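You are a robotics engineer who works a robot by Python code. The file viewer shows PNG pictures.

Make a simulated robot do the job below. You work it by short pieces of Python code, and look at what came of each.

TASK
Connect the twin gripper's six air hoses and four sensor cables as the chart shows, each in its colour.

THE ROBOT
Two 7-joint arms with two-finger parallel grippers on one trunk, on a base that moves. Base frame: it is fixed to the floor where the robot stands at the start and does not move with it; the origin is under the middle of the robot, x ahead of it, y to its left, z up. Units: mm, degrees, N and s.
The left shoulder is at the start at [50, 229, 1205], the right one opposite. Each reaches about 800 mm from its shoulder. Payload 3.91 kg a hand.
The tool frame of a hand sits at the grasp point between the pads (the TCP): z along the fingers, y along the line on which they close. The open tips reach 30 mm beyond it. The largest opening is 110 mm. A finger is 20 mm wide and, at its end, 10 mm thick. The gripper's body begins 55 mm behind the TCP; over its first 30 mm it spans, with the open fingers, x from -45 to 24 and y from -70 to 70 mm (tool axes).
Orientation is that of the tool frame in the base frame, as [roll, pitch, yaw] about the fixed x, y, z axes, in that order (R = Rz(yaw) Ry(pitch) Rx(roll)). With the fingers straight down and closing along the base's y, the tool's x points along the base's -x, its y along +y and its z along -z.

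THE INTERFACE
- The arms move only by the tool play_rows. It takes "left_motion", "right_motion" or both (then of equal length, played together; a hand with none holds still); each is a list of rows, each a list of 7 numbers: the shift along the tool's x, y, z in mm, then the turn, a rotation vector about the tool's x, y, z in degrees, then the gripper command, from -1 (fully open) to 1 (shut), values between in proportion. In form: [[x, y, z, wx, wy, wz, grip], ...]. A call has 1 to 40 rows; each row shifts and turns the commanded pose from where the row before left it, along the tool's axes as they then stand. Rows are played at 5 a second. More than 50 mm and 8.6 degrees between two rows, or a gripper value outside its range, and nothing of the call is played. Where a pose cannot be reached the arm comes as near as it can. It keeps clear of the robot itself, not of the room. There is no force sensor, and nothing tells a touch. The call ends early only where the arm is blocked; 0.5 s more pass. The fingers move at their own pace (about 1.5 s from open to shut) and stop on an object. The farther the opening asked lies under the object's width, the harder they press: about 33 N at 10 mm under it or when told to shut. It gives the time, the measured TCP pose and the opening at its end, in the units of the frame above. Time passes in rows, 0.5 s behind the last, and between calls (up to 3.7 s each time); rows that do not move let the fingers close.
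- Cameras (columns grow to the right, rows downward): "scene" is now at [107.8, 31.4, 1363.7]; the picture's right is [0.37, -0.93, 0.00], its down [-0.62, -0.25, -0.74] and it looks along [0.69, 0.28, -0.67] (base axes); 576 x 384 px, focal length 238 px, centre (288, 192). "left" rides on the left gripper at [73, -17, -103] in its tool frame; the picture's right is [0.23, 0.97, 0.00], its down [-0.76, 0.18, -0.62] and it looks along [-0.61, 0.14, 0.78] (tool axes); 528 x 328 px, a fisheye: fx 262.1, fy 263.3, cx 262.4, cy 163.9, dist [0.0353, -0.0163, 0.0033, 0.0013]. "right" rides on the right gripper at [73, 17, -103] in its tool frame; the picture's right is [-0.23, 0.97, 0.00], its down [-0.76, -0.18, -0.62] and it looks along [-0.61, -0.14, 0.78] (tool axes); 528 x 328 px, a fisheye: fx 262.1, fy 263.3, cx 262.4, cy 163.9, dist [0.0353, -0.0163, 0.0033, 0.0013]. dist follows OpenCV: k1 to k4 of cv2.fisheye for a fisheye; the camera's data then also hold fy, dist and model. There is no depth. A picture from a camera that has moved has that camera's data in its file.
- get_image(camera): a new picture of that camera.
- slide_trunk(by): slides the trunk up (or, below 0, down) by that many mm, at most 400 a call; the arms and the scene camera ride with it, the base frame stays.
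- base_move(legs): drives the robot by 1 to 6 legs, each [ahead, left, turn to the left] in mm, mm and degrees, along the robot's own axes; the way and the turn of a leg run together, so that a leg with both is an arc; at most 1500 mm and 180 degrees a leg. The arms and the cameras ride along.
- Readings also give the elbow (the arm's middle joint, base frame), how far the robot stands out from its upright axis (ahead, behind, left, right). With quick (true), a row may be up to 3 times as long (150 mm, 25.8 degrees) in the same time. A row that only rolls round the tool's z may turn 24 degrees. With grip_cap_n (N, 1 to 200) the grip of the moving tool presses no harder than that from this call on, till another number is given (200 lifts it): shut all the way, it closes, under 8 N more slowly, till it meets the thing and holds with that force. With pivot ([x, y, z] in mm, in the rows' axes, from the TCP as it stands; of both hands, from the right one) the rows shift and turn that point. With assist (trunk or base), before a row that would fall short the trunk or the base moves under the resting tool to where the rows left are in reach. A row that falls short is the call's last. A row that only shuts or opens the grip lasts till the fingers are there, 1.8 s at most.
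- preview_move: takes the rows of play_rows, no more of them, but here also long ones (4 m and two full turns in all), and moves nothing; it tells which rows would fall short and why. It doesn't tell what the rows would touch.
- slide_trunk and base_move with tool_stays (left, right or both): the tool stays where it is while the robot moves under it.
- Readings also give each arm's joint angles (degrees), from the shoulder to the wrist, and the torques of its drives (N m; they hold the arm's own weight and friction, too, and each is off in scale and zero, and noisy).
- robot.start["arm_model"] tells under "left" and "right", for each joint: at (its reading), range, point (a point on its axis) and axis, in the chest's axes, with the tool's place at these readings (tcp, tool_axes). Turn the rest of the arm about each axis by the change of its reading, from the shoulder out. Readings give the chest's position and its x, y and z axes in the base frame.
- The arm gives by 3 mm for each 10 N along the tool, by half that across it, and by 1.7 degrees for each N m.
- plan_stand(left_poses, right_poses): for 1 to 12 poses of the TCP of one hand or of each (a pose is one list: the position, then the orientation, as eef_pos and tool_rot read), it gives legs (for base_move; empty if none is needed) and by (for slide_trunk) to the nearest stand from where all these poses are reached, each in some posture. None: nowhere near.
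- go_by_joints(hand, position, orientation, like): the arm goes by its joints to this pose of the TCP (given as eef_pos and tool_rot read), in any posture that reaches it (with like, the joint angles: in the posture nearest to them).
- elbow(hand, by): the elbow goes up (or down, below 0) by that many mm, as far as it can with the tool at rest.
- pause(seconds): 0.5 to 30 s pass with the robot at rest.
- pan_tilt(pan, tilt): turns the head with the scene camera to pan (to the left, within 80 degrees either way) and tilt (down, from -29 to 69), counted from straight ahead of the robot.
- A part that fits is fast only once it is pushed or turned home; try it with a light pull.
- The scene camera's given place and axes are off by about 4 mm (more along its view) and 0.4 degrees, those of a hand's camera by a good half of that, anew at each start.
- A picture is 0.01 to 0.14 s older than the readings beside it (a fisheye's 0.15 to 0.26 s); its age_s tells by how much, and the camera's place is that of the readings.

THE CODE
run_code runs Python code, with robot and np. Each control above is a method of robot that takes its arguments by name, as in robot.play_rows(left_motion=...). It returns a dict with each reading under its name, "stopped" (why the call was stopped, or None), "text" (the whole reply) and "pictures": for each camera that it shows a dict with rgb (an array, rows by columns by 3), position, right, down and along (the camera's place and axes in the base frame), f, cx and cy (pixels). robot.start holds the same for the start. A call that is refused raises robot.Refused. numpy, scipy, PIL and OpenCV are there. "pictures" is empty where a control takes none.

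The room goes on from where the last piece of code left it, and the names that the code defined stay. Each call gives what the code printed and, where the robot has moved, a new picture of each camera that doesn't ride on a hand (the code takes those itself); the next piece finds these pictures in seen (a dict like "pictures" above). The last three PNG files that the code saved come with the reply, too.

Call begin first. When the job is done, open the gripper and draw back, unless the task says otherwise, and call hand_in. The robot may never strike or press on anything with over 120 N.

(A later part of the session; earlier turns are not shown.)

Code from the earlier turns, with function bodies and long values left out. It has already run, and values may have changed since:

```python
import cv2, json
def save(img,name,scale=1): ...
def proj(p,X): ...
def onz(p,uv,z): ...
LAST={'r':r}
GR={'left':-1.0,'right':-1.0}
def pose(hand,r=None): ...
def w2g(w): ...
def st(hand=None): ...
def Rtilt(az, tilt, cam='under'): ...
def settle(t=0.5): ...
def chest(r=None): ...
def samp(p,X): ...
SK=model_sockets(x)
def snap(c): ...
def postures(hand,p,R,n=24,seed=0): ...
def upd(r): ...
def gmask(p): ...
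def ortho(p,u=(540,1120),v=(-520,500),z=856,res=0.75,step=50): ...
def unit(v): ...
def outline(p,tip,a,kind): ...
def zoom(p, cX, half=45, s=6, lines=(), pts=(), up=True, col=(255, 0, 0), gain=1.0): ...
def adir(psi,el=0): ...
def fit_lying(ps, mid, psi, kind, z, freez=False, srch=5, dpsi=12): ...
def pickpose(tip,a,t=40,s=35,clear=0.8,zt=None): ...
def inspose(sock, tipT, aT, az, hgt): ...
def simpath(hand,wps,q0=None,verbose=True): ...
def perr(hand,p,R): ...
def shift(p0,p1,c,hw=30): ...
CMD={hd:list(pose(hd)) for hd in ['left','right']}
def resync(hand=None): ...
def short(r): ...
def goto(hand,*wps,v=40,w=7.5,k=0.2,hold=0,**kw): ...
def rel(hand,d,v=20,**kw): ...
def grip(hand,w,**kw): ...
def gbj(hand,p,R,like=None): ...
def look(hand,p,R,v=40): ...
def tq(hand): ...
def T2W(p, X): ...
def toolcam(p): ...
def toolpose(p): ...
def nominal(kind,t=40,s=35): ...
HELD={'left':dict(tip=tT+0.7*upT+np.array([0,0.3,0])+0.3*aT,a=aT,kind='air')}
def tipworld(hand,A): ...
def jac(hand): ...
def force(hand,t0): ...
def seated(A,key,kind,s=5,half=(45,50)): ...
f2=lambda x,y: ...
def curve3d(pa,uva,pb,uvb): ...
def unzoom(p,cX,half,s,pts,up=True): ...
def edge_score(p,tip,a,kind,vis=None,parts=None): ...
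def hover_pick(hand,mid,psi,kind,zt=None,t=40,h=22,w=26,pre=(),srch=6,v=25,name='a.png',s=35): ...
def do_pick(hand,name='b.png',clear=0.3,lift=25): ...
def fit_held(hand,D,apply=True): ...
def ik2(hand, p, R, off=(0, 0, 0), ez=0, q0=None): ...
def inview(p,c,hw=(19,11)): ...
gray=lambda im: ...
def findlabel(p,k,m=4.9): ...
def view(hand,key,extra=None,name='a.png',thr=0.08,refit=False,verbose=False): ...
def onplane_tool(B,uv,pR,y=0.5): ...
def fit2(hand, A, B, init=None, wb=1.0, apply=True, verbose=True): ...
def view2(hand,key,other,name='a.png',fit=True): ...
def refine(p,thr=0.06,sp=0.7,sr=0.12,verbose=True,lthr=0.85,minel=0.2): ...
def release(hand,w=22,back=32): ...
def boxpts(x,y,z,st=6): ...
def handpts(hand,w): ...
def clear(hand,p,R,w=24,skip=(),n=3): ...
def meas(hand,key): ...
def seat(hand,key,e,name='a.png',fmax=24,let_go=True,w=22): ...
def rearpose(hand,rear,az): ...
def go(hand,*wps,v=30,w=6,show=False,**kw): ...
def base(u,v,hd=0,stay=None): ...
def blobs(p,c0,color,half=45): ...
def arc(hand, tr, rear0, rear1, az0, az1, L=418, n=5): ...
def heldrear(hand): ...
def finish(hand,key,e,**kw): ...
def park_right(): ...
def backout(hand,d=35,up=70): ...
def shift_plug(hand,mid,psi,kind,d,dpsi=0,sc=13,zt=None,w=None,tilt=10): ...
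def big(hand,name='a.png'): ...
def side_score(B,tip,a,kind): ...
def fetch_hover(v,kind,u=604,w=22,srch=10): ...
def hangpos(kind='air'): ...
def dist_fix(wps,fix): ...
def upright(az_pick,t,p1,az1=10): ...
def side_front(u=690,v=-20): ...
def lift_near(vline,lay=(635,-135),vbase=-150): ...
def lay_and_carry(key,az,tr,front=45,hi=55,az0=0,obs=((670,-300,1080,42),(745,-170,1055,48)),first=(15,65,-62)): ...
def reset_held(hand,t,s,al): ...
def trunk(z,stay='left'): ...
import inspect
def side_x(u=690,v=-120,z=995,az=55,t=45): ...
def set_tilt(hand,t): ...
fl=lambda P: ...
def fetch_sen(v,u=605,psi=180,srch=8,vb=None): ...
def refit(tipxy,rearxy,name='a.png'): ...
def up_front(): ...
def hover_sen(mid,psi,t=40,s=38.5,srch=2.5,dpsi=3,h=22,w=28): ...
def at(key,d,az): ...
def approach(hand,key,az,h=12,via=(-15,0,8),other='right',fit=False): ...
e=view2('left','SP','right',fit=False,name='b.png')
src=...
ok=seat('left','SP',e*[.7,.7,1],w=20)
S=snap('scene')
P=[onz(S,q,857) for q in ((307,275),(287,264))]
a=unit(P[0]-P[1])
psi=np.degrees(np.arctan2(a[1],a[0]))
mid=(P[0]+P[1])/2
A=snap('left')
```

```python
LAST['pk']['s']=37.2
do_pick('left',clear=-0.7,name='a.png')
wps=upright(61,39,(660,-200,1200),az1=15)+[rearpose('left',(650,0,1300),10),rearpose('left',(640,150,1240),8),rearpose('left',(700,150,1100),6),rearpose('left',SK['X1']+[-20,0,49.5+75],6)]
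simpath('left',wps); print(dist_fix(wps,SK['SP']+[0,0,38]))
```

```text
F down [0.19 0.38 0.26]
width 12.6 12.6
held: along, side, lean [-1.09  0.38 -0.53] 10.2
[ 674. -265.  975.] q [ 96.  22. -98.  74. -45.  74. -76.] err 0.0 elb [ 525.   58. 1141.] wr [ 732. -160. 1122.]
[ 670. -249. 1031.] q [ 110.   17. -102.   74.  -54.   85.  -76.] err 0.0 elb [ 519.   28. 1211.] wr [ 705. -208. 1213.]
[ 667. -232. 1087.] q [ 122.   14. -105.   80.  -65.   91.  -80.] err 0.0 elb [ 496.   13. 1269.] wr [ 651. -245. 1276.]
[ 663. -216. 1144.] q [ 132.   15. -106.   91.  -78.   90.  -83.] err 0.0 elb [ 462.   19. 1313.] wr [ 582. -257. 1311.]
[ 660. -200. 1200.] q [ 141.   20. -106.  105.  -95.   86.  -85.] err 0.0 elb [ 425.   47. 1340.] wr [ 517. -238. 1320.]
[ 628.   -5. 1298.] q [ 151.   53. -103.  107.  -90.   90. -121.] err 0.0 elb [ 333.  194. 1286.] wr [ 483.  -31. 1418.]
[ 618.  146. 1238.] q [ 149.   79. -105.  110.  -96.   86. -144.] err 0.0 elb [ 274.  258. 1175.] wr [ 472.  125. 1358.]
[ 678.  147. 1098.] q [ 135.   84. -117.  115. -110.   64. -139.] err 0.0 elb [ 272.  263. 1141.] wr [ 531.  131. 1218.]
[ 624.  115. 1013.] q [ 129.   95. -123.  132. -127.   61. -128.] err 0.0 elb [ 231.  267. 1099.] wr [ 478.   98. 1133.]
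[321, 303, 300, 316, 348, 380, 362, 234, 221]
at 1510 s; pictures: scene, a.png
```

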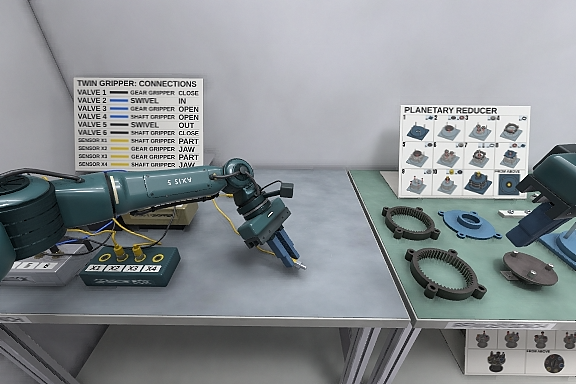

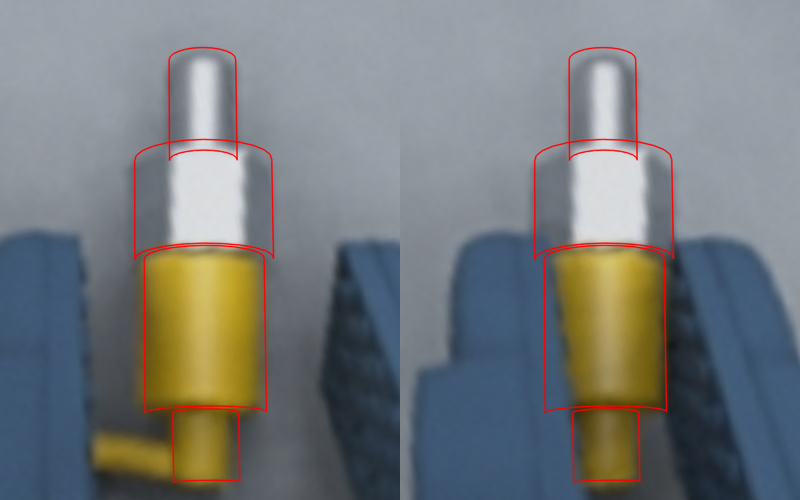

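```python
go('left',*wps[:7],v=18,w=5); go('left',*wps[7:],at('X1',(-20,0,50),6),v=12,w=5)
GR['right']=w2g(2)
go('right',(np.array([600,-330,1070.]),Rtilt(42,42)),(np.array([635,-90,1005.]),Rtilt(50,45)),show=True); settle()
e=view2('left','X1','right',fit=False); big('left','big.png'); print(fit2('left',LAST['A'],LAST['B'],apply=False)); save(np.hstack([LAST['A']['rgb'][::-1,::-1],LAST['B']['rgb'][::-1,::-1]]),'b.png'); st()
```

```text
[ 600. -330. 1070.] q [ 104.   46.  -82.  129. -101.   67. -133.] err 0.0 elb [ 462. -709. 1165.] wr [ 505. -415. 1211.]
[ 635.  -90. 1005.] q [  96.    2.  -90.   95. -119.   59. -127.] err 0.0 elb [ 546. -494. 1138.] wr [ 549. -193. 1139.]
tip-socket [-21.61  -0.98  49.3 ] axis [-0. -0. -1.] true-cmd [-1.31 -0.99 -0.55] 5 2 marks
fit2 along,side,across,lean,pitch [-0.87  0.01  1.76 -0.53 -3.03] -> tool tilt 48.0 tip [22.78 -0.16 46.47]
(array([22.78, -0.16, 46.47]), array([ 0.74, -0.01,  0.67]))
left p [623.53 114.83 987.9 ] z [ 0.77  0.09 -0.63] x [-0.63 -0.06 -0.78] w 12.8 elb [ 229.65  265.93 1096.4 ] q [116.1, 94.9, -115.3, 132.8, -131.1, 57.8, -125.0]
right p [ 634.88  -95.19 1004.6 ] z [ 0.45  0.54 -0.71] x [-0.46 -0.54 -0.71] w 0.0 elb [ 548.61 -496.67 1146.9 ] q [97.2, 3.1, -91.7, 96.1, -118.1, 57.4, -125.3]
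at 1532 s; pictures: scene, a.png, big.png, b.png
```

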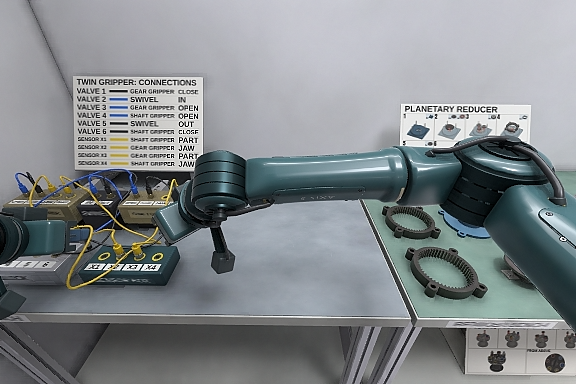

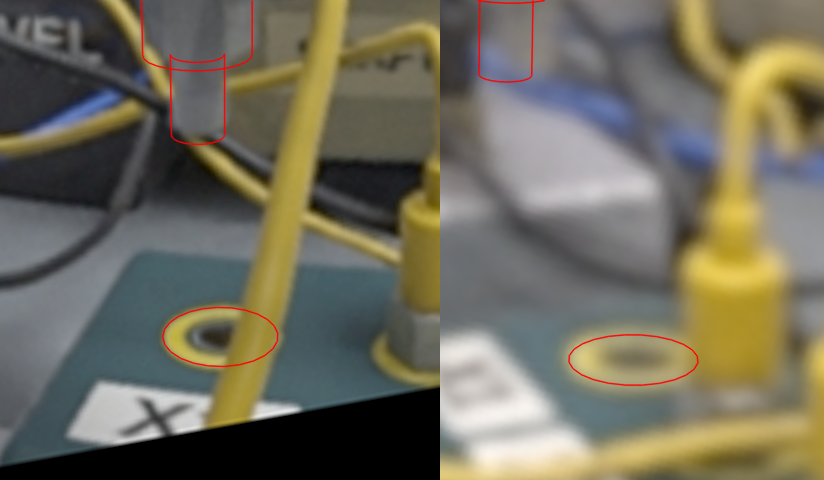

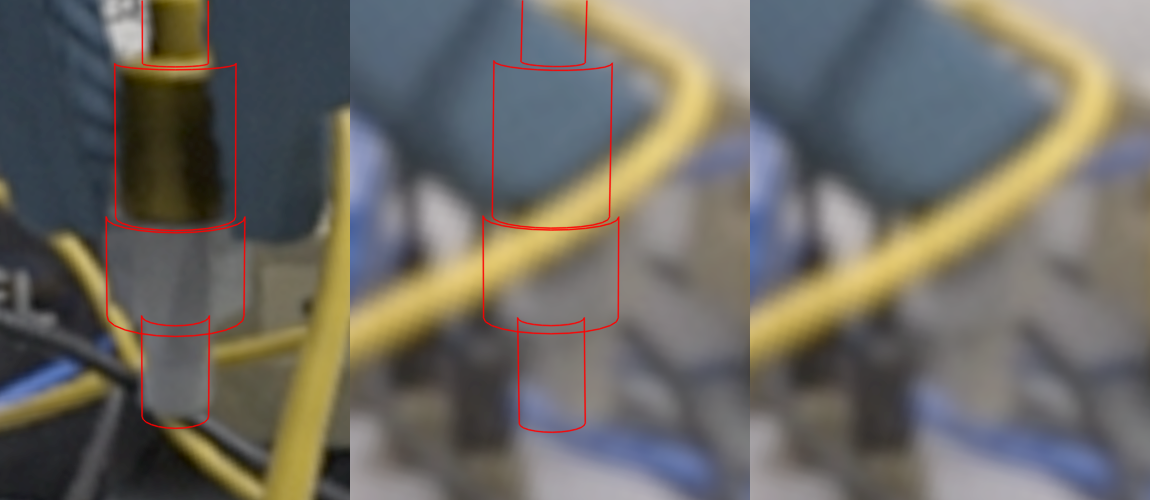

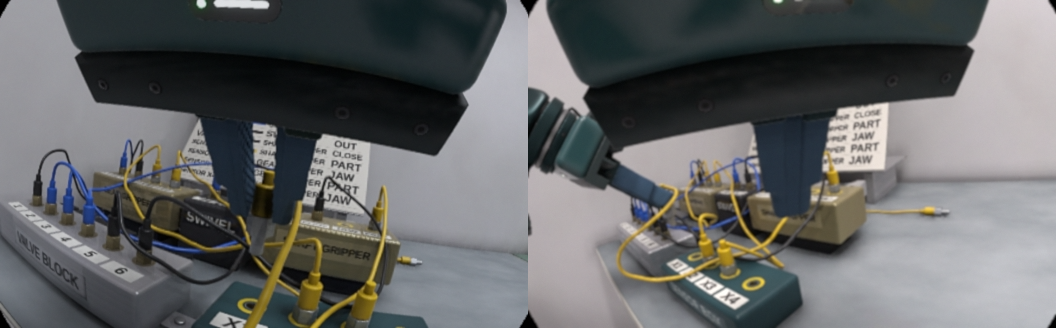

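```python
set_tilt('left',51)
go('left',at('X1',(-14,0,9),5),at('X1',(0,0,8),5),v=7,w=4); settle()
e=view2('left','X1','right',fit=False); big('left','big.png'); save(np.hstack([LAST['A']['rgb'][::-1,::-1],LAST['B']['rgb'][::-1,::-1]]),'b.png'); print(clear('left',*at('X1',(0,0,-12),5),22,n=4))
```

```text
tip-socket [-1.32 -0.86  6.35] axis [-0. -0. -1.] true-cmd [-0.61 -0.91 -1.48] 5 2 marks
[(3.8, 'finger', 'plugX2'), (8.4, 'finger', 'sbox'), (39.4, 'finger', 'plugX3'), (50.1, 'finger', 'valve')]
at 1535 s; pictures: scene, a.png, big.png, b.png
```

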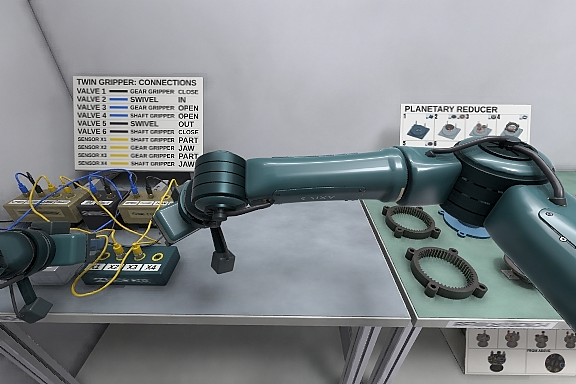

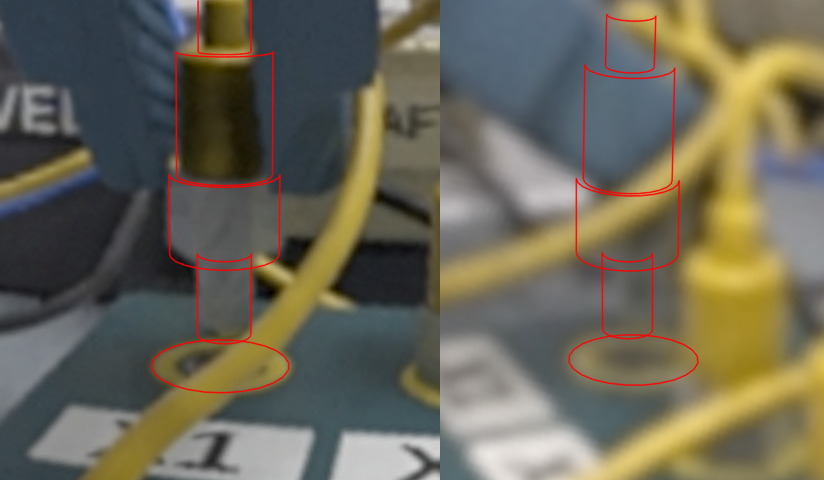

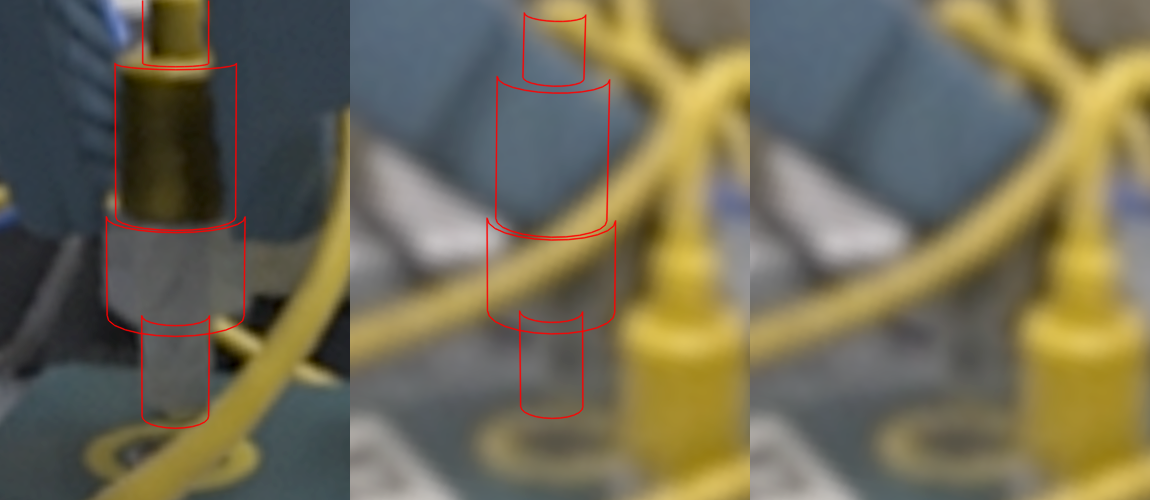

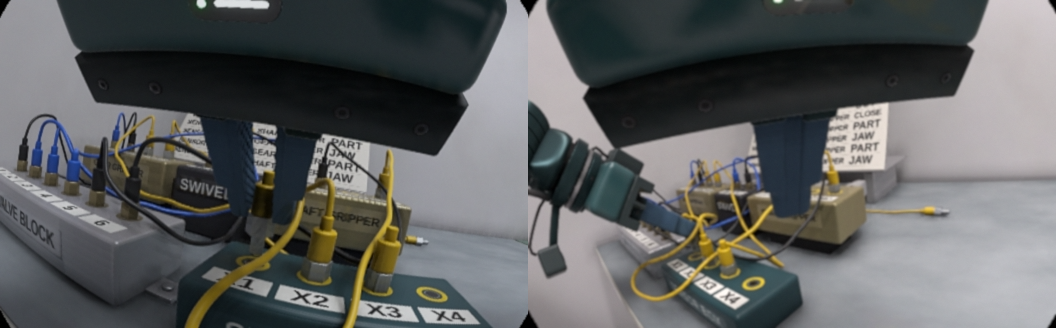

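```python
A,B=LAST['A'],LAST['B']; c=SK['X1']+[0,0,20]; d=np.linalg.norm(B['position']-tipworld('left',A)[0]); s_=8 if d>250 else 6; print(d)
ua=unzoom(A,c,(55,60),4,[(372,90),(368,170),(345,230),(305,295),(255,355),(190,415),(110,470)])
ub=unzoom(B,c,(192//s_,240//s_),s_,[(x-440,y) for x,y in [(735,85),(700,135),(650,180),(590,222),(520,255),(445,285)]])
print(curve3d(A,ua,B,ub)-np.r_[SK['X1'],0])
go('right',(np.array([655,-45,1012.]),Rtilt(52,42)),v=15); settle()
e=view2('left','X1','right',fit=False)
A,B=LAST['A'],LAST['B']; tw,aw=tipworld('left',A)
def stretch(im):
    g=im.astype(float); lo,hi=np.percentile(g,2),np.percentile(g,85); return np.clip((g-lo)/(hi-lo)*255,0,255).astype(np.uint8)
an=np.linspace(0,2*np.pi,25)
save(np.hstack([zoom(B,tw+[0,0,10],(30,36),8,outline(B,tw,aw,'sen')+[proj(B,SK['X1']+10.5*np.c_[np.cos(an),np.sin(an),0*an])],gain=1.4),stretch(zoom(B,tw+[0,0,10],(30,36),8))]),'b.png')
```

```text
346.060218181472
[[  1.23 -22.05  42.94   0.06]
 [-12.26 -22.58  34.2    0.08]
 [-23.03 -20.64  28.92   0.09]
 [-33.89 -17.21  24.01   0.05]
 [-36.26 -11.89  17.14   3.53]
 [-35.73  -4.06   8.43   8.26]
 [-34.97   6.39  -0.91  12.5 ]]
tip-socket [-1.45 -0.91  6.45] axis [-0. -0. -1.] true-cmd [-0.75 -0.93 -1.39] 4 0 marks
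at 1536 s; pictures: scene, a.png, b.png
```

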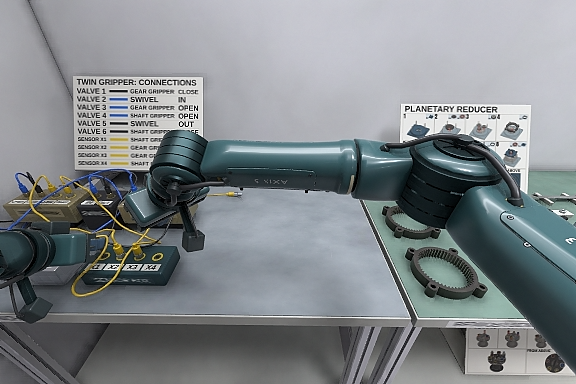

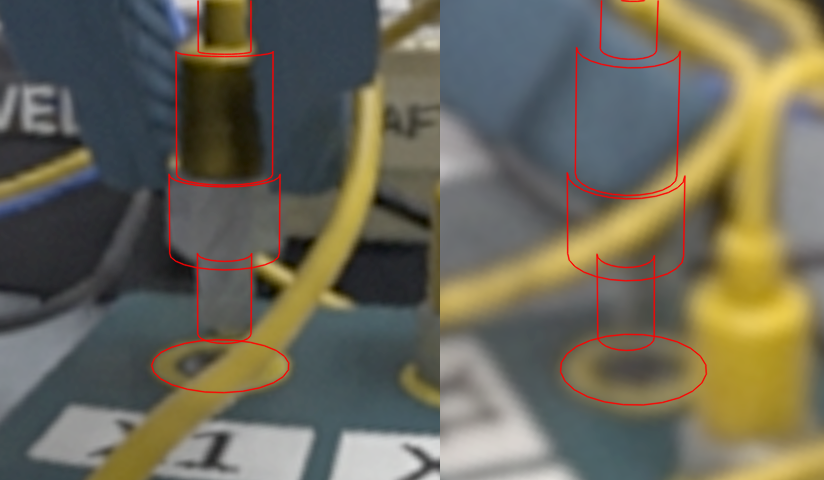

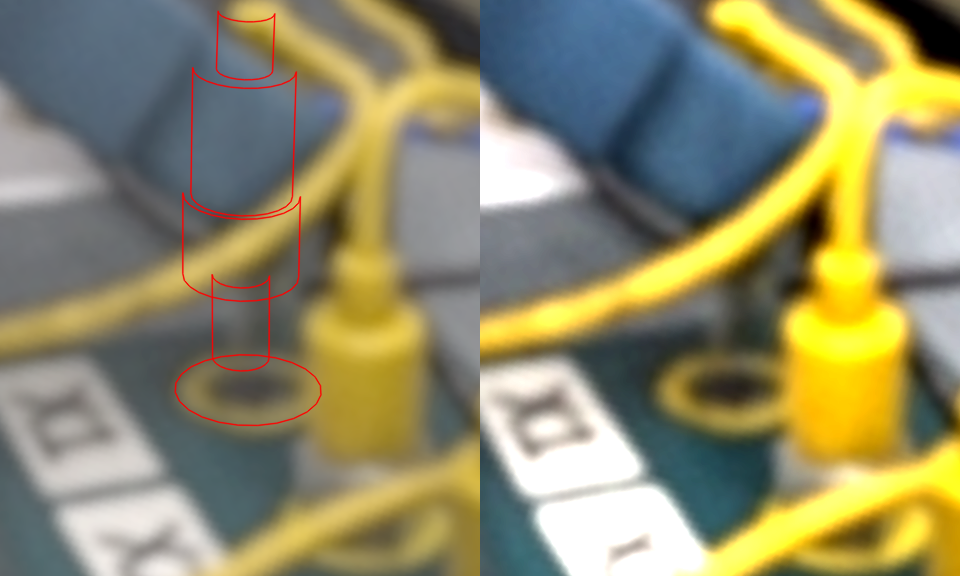

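```python
go('left',at('X1',(-26,-3,8),5),v=6); settle()
e=view2('left','X1','right',fit=False)
A,B=LAST['A'],LAST['B']; tw,aw=tipworld('left',A)
save(np.hstack([zoom(B,tw+[0,0,10],(36,36),8,outline(B,tw,aw,'sen')+[proj(B,SK['X1']+10.5*np.c_[np.cos(an),np.sin(an),0*an])],gain=1.4),zoom(B,tw+[0,0,10],(36,36),8,gain=1.4)]),'b.png')
```

```text
tip-socket [-26.42  -3.27   7.42] axis [-0. -0. -1.] true-cmd [-0.09 -0.42 -0.8 ] 3 0 marks
at 1538 s; pictures: scene, a.png, b.png
```

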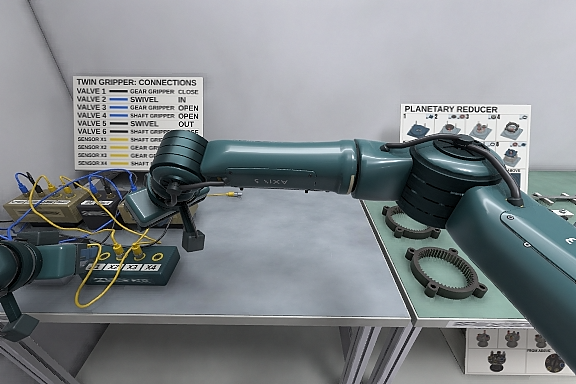

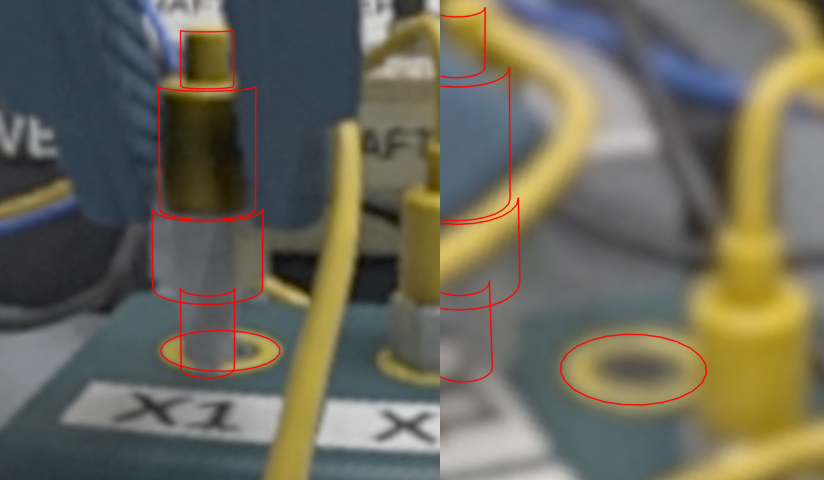

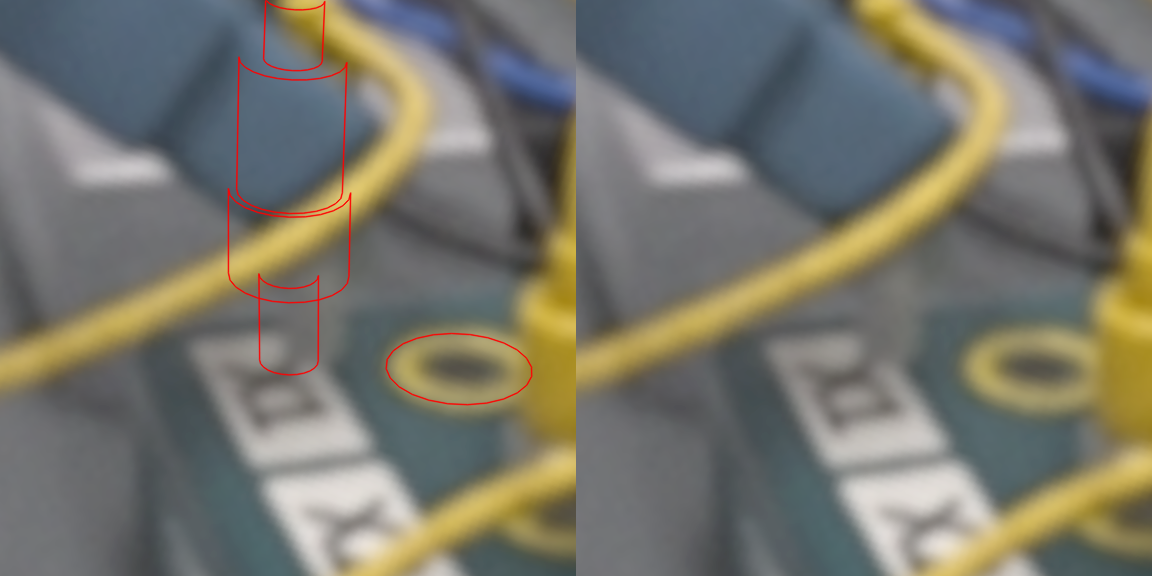

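```python
H=HELD['left']; a=H['a']; up=np.array([a[2],0,-a[0]]); H['tip']=H['tip']-3.0*up-0.6*a; set_tilt('left',48)
go('left',at('X1',(-8,0,9),4),at('X1',(0,0,8),4),v=6,w=3); settle()
e=view2('left','X1','right',fit=False); big('left','big.png'); print(clear('left',*at('X1',(0,0,-12),4),22,n=4))
```

```text
tip-socket [-1.59 -0.26  6.57] axis [-0.  0. -1.] true-cmd [-1.26 -0.46 -1.54] 5 0 marks
[(4.4, 'finger', 'plugX2'), (8.2, 'finger', 'sbox'), (39.7, 'finger', 'plugX3'), (50.1, 'finger', 'valve')]
at 1540 s; pictures: scene, a.png, big.png
```

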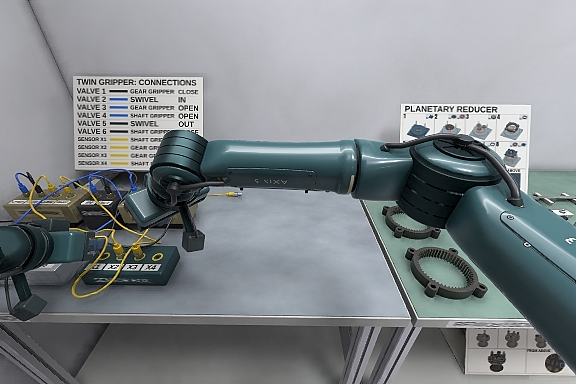

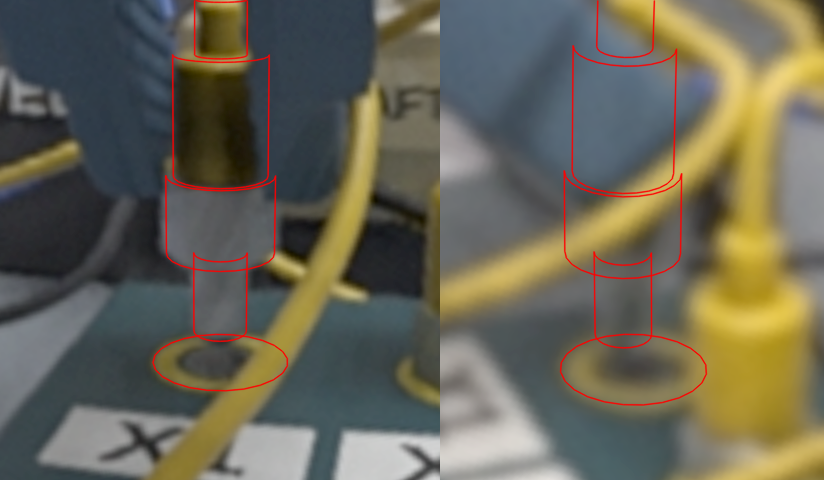

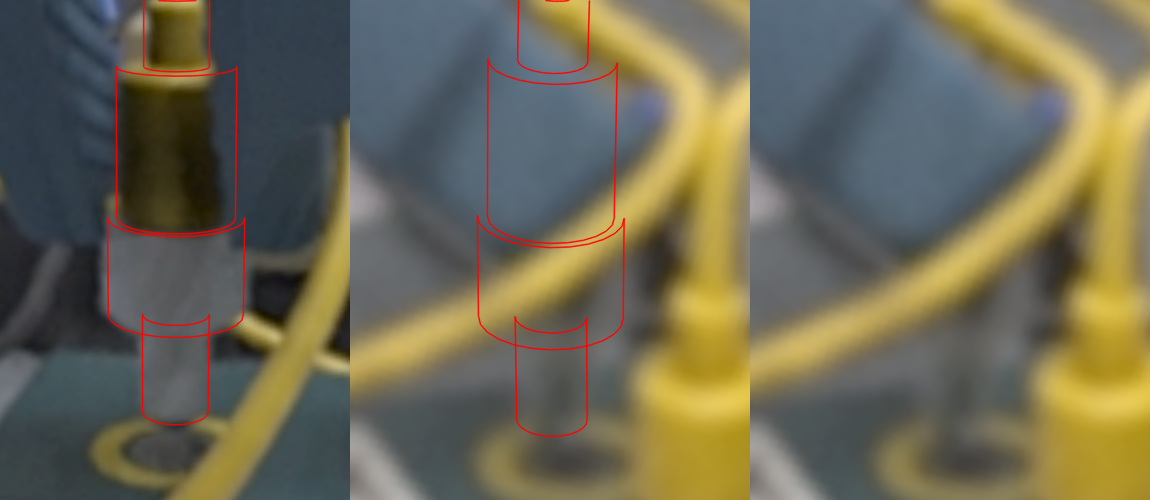

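```python
ok=seat('left','X1',e*[.7,.7,1],w=18); print(ok)
```

```text
above [-0.05 -0.1   4.1 ] 6
entered [ 0.26 -0.1  -4.82] F [ 0.1  -1.42  3.26] 5
push [ 0.24 -0.16 -7.9 ] give 6.8 F [-0.58  1.46 10.81] 4
push [  0.45  -0.19 -12.27] give 7.3 F [-0.1   1.34 12.28] 3
push [  0.7   -0.1  -12.38] give 11.1 F [-2.31  0.41 17.15] 3
held: along, side, lean [-0.2   0.8   1.32] 5.5
pull [  0.5   -0.17 -12.23] give -2.1 F [-1.71 -0.57 -5.61] 3
SEATED X1 5
True
at 1553 s; pictures: scene, a.png
```

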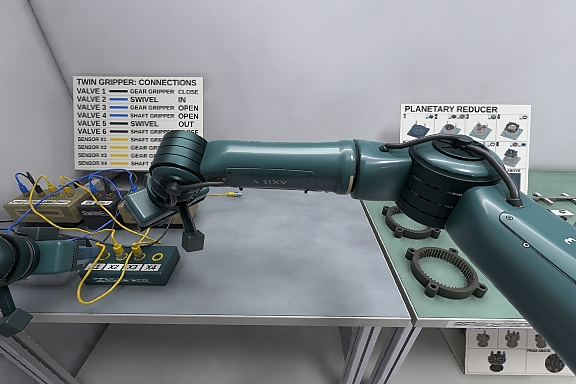

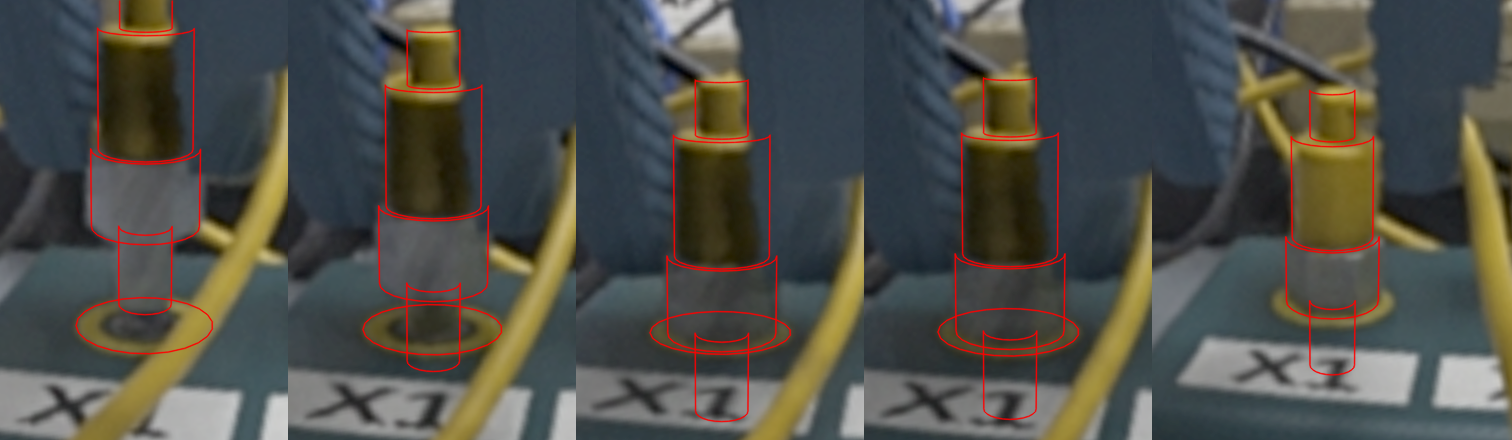

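```python
p,R=CMD['left']; go('left',(p-R[:,2]*15+[0,0,6],R),(p-R[:,2]*15+[0,0,40],R),v=10); settle()
A=snap('left'); B=snap('right')
save(np.hstack([A['rgb'][::-1,::-1],B['rgb'][::-1,::-1]]),'b.png'); st('left')
```

```text
left p [610.49 112.57 997.9 ] z [ 0.74  0.06 -0.67] x [-0.67 -0.04 -0.74] w 20.8 elb [ 214.8   262.55 1094.7 ] q [112.4, 96.5, -106.4, 133.3, -121.6, 61.0, -132.2]
at 1555 s; pictures: scene, b.png
```

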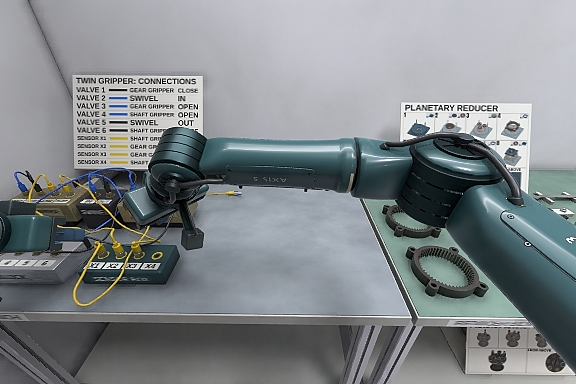

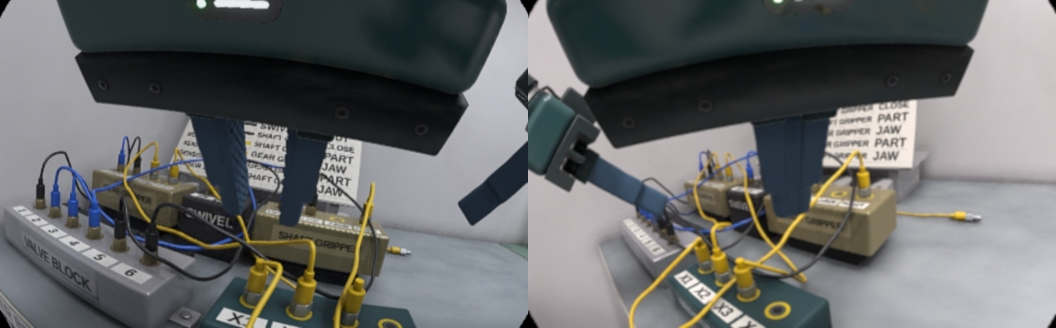

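```python
go('right',(np.array([610,-330,1080.]),Rtilt(42,40)),(np.array([500,-640,1120.]),Rtilt(0,10)))
p,R=CMD['left']; GR['left']=w2g(44)
go('left',(p+[5,0,70],Rtilt(5,42)),(np.array([720,-170,1080.]),Rtilt(25,40)))
def fpose(C,az,t): R=Rtilt(az,t); return np.array(C,float)-R@np.array([10,0,31.]),R
print(chest()[0])
cz=chest()[0]
for bv,bz in ((-365,1105),(-365,1030),(-420,1030)):
    off=np.array([262,bv,bz])-cz; print(bv,bz)
    for az,t in ((55,42),(65,42)):
        wps=[(np.array([800,-200,1060.]),Rtilt(40,40)),fpose((972,-95,900),az,t),fpose((972,-95,850.5),az,t),fpose((960,-400,870),20,42),fpose((880,-510,930),5,42)]
        simpath('left',[(p-off,R) for p,R in wps])
print(clear('left',*fpose((972,-95,850.5),60,42),44,n=4))
```

```text
[ 185.26 -272.52 1110.6 ]
-365 1105
[ 723. -108. 1066.] q [ 116.   27. -105.   97. -106.   96.  -74.] err 0.0 elb [ 491.   80. 1232.] wr [ 630. -186. 1211.]
[888. -13. 935.] q [  94.   10. -113.   40. -113.   76.  -89.] err 0.0 elb [ 541.   -3. 1125.] wr [ 815. -118. 1076.]
[888. -13. 886.] q [  89.    9. -114.   36. -115.   72.  -87.] err 0.0 elb [ 542.  -12. 1097.] wr [ 815. -118. 1027.]
[ 871. -312.  905.] q [  85.  -22. -103.   20. -121.   65. -107.] err 0.3 elb [ 513. -175. 1083.] wr [ 751. -355. 1046.]
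[ 790. -419.  965.] q [  94.  -21.  -99.   45. -121.   73. -102.] err 0.0 elb [ 517. -168. 1128.] wr [ 663. -430. 1106.]
[ 723. -108. 1066.] q [ 116.   27. -105.   97. -106.   96.  -74.] err 0.0 elb [ 491.   80. 1232.] wr [ 630. -186. 1211.]
[890. -15. 935.] q [  90.   -1. -112.   16. -111.   79.  -93.] err 0.2 elb [ 543.  -66. 1102.] wr [ 836. -130. 1076.]
[890. -15. 886.] q [  83.   -5. -112.    8. -112.   74.  -94.] err 2.2 elb [ 538.  -87. 1068.] wr [ 833. -129. 1027.]
[ 871. -312.  905.] q [  85.  -22. -102.   20. -122.   65. -107.] err 0.3 elb [ 513. -175. 1083.] wr [ 751. -355. 1046.]
[ 790. -419.  965.] q [  94.  -20.  -99.   45. -121.   73. -102.] err 0.0 elb [ 517. -168. 1127.] wr [ 663. -430. 1106.]
-365 1030
[ 723. -108. 1141.] q [ 122.   25. -101.   91. -101.  101.  -82.] err 0.0 elb [ 479.   73. 1262.] wr [ 630. -186. 1286.]
[ 888.  -13. 1010.] q [ 101.   10. -111.   40. -111.   81.  -94.] err 0.0 elb [ 537.   -3. 1162.] wr [ 815. -118. 1151.]
[888. -13. 961.] q [  97.   11. -112.   40. -112.   78.  -91.] err 0.0 elb [ 540.   -1. 1139.] wr [ 815. -118. 1102.]
[ 871. -312.  980.] q [  95.  -20. -107.   24. -110.   70. -109.] err 0.0 elb [ 518. -166. 1131.] wr [ 751. -356. 1121.]
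[ 790. -419. 1040.] q [ 105.  -22. -102.   43. -108.   74. -107.] err 0.0 elb [ 507. -173. 1180.] wr [ 663. -430. 1181.]
[ 723. -108. 1141.] q [ 122.   25. -101.   91. -101.  101.  -82.] err 0.0 elb [ 479.   73. 1262.] wr [ 630. -186. 1286.]
[ 890.  -15. 1010.] q [  97.   -2. -111.   15. -110.   84.  -98.] err 0.2 elb [ 542.  -68. 1139.] wr [ 836. -130. 1151.]
[890. -15. 961.] q [  92.   -1. -112.   18. -111.   81.  -93.] err 0.0 elb [ 543.  -62. 1116.] wr [ 836. -130. 1102.]
[ 871. -312.  980.] q [  95.  -20. -107.   24. -110.   70. -109.] err 0.0 elb [ 518. -167. 1131.] wr [ 751. -356. 1121.]
[ 790. -419. 1040.] q [ 105.  -22. -102.   43. -107.   74. -107.] err 0.0 elb [ 507. -173. 1180.] wr [ 663. -430. 1181.]
-420 1030
[ 723.  -53. 1141.] q [ 123.   34. -102.   95. -102.   99.  -86.] err 0.0 elb [ 459.  115. 1254.] wr [ 630. -131. 1286.]
[ 888.   42. 1010.] q [ 101.   17. -111.   42. -112.   79.  -97.] err 0.0 elb [ 530.   33. 1163.] wr [ 815.  -63. 1151.]
[888.  42. 961.] q [  97.   17. -112.   43. -113.   75.  -93.] err 0.0 elb [ 533.   35. 1140.] wr [ 815.  -63. 1102.]
[ 871. -257.  980.] q [  98.   -6. -107.   45. -112.   71. -102.] err 0.0 elb [ 538.  -91. 1150.] wr [ 751. -301. 1121.]
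[ 790. -364. 1040.] q [ 107.   -9. -101.   60. -110.   75. -102.] err 0.0 elb [ 526. -108. 1193.] wr [ 663. -375. 1181.]
[ 723.  -53. 1141.] q [ 123.   34. -102.   95. -102.   99.  -86.] err 0.0 elb [ 459.  115. 1254.] wr [ 630. -131. 1286.]
[ 890.   40. 1010.] q [  98.    8. -111.   24. -110.   83.  -97.] err 0.1 elb [ 541.  -17. 1147.] wr [ 836.  -75. 1151.]
[890.  40. 961.] q [  94.    8. -112.   26. -111.   79.  -93.] err 0.0 elb [ 542.  -14. 1124.] wr [ 836.  -75. 1102.]
[ 871. -257.  980.] q [  98.   -6. -107.   45. -113.   71. -102.] err 0.0 elb [ 538.  -91. 1149.] wr [ 751. -301. 1121.]
[ 790. -364. 1040.] q [ 107.   -9. -101.   60. -110.   75. -102.] err 0.0 elb [ 526. -108. 1193.] wr [ 663. -375. 1181.]
[(39.2, 'camera', 'table'), (53.7, 'body', 'table'), (78.5, 'finger', 'chart'), (79.9, 'wrist', 'table')]
at 1563 s; pictures: scene
```

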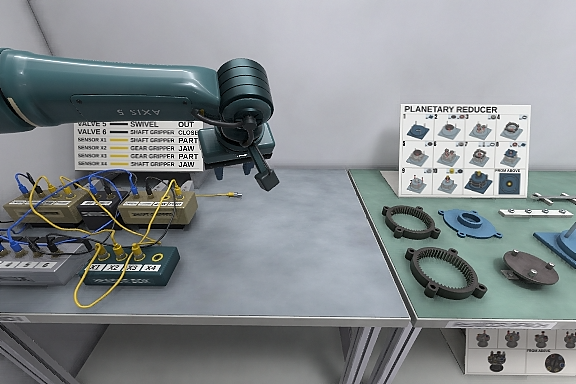

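```python
go('left',(np.array([680,-120,1090.]),Rtilt(25,40)))
base(262,-420)
go('left',(np.array([820,-220,1040.]),Rtilt(42,42)),fpose((972,-95,895),56,42),show=True); settle()
A=refine(snap('left'),verbose=False); print(len(A.get('marks',[])), toolpose(A)[0]-CMD['left'][0])
save(ortho(A,(900,1050),(-180,-10),857.3,0.25,20),'a.png'); save(cv2.resize(A['rgb'][::-1,::-1],None,fx=2,fy=2,interpolation=cv2.INTER_CUBIC),'b.png')
```

```text
base [ 262.56 -417.46] 0.6999999999999993 [532.0, 295.0, 445.0, 598.0]
[ 820. -220. 1040.] q [ 113.   29. -108.   96. -111.   93.  -75.] err 0.0 elb [ 568.  -51. 1215.] wr [ 725. -305. 1181.]
[ 965. -106.  925.] q [  93.   16. -112.   40. -115.   73.  -91.] err 0.0 elb [ 612. -119. 1119.] wr [ 893. -211. 1066.]
0 [-1.26 -0.33  0.17]
at 1570 s; pictures: scene, a.png, b.png
```

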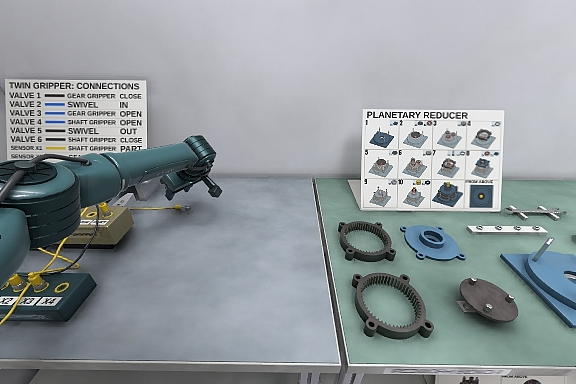

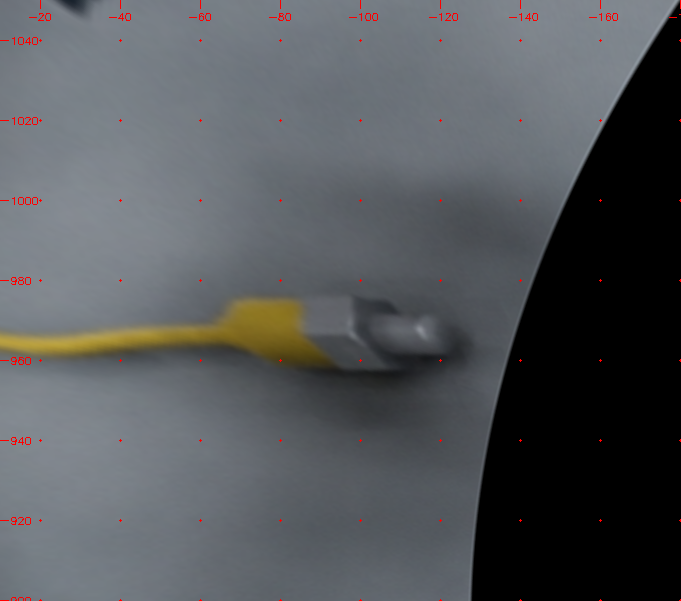

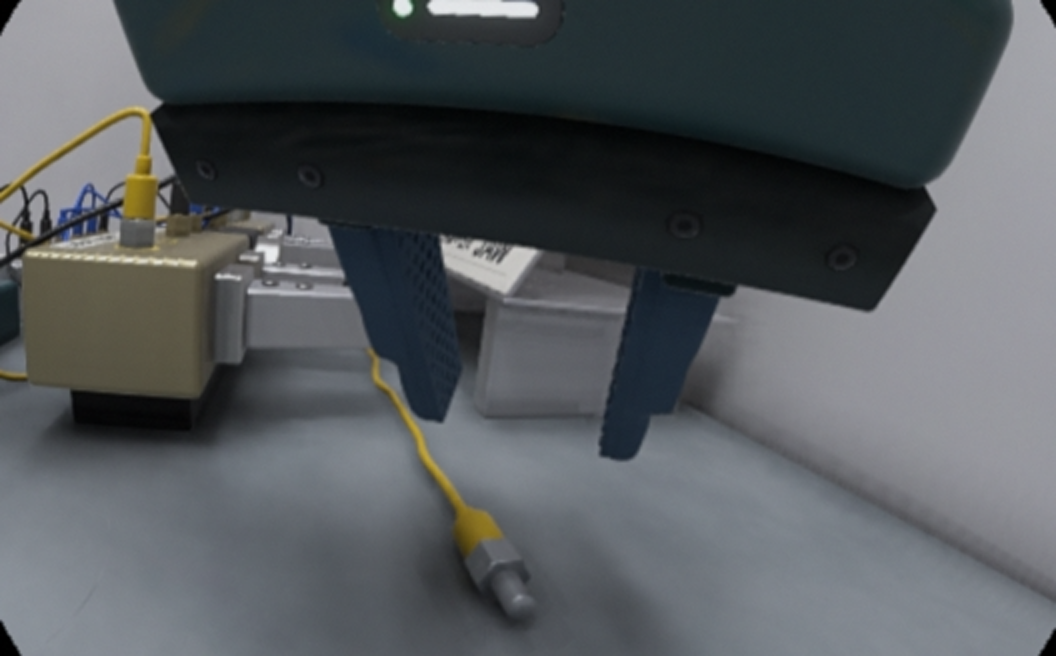

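```python
d=(toolpose(A)[0]-CMD['left'][0])*0.6
P1=fpose(np.array([967,-86,866])-d,56,42); P2=fpose(np.array([967,-86,852])-d,56,42)
go('left',P1,v=8); settle(); t0=tq('left'); go('left',P2,v=4); settle(); print(force('left',t0)); A1=snap('left')
save(cv2.resize(A1['rgb'][::-1,::-1][100:300,150:380],None,fx=4,fy=4,interpolation=cv2.INTER_CUBIC),'b.png')
```

```text
[0.15 0.25 0.06]
at 1573 s; pictures: scene, b.png
```

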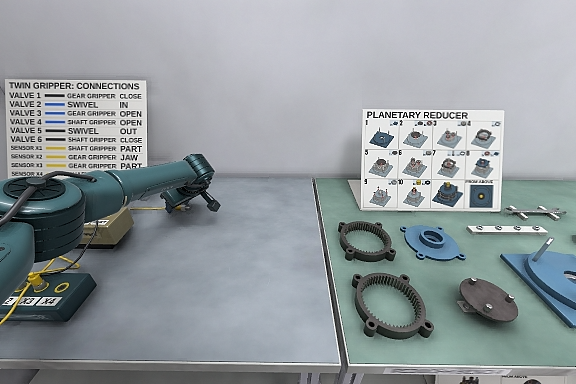

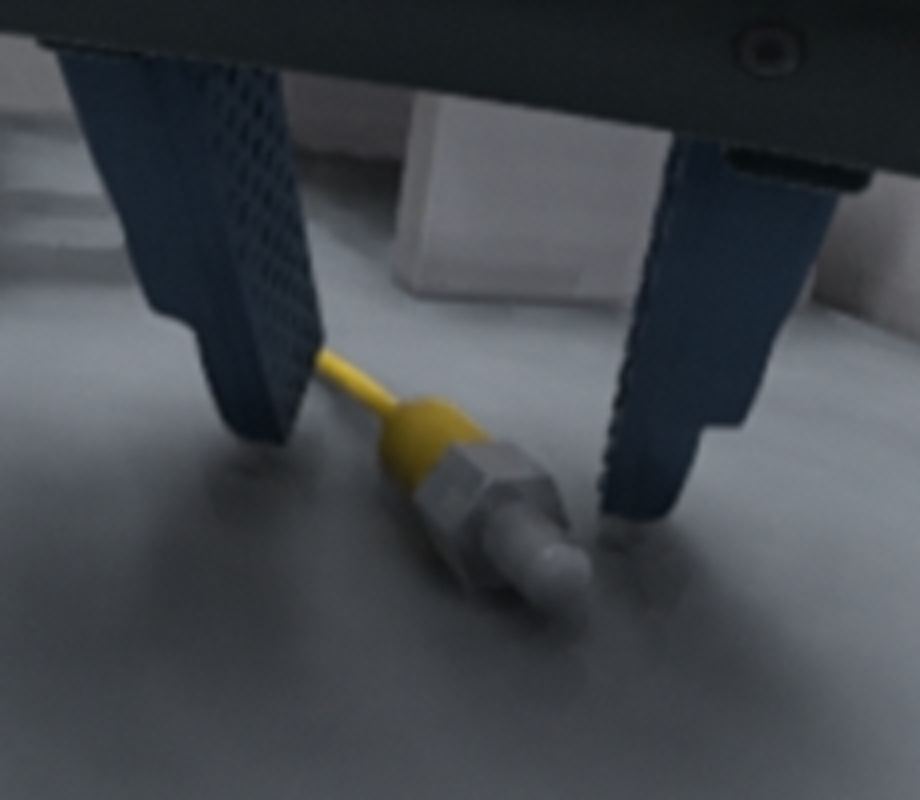

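```python
rel('left',[0,0,-2],v=3); settle(); print(force('left',t0)); print('width',grip('left',0))
rel('left',[0,-10,8],v=5); settle(); A1=snap('left'); print(LAST['r']['left_width'])
save(cv2.resize(A1['rgb'][::-1,::-1][100:300,150:380],None,fx=4,fy=4,interpolation=cv2.INTER_CUBIC),'b.png')
```

```text
[-0.06  0.18  0.39]
width 12.7
12.7
at 1577 s; pictures: scene, b.png
```

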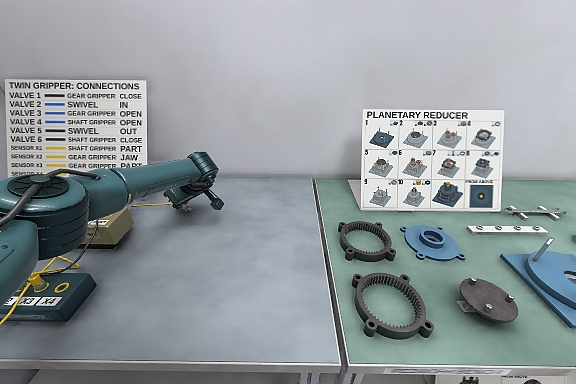

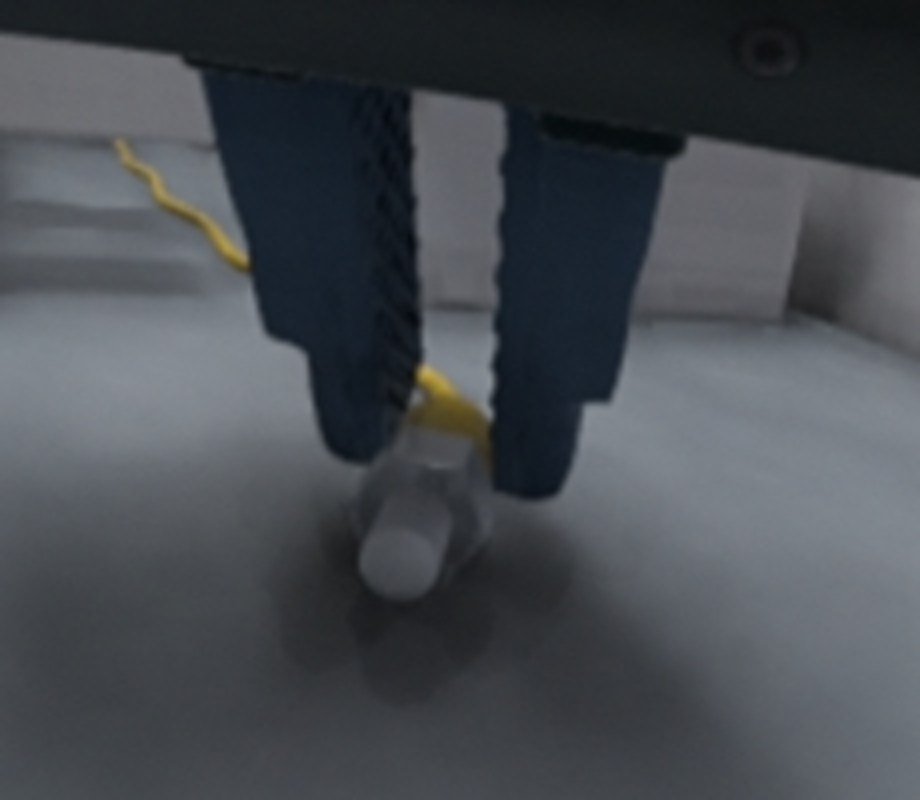

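```python
ims=[]
for v_,az in ((-150,52),(-260,45),(-370,35)):
    go('left',fpose((966,v_,862),az,42),v=8,w=3); settle(); A1=snap('left')
    print(v_,LAST['r']['left_width'],pose('left')[0]-CMD['left'][0])
    ims.append(zoom(A1,np.array([965,120,860.]),(50,40),4,gain=1.3))
    if LAST['r']['left_width']<11: break
save(np.hstack(ims),'a.png'); save(cv2.resize(A1['rgb'][::-1,::-1],None,fx=2,fy=2,interpolation=cv2.INTER_CUBIC),'b.png')
```

```text
-150 12.6 [-1.23 -0.32  0.78]
-260 12.6 [ 0.47 -1.69 -0.36]
-370 12.6 [-1.    0.04  0.22]
at 1587 s; pictures: scene, a.png, b.png
```

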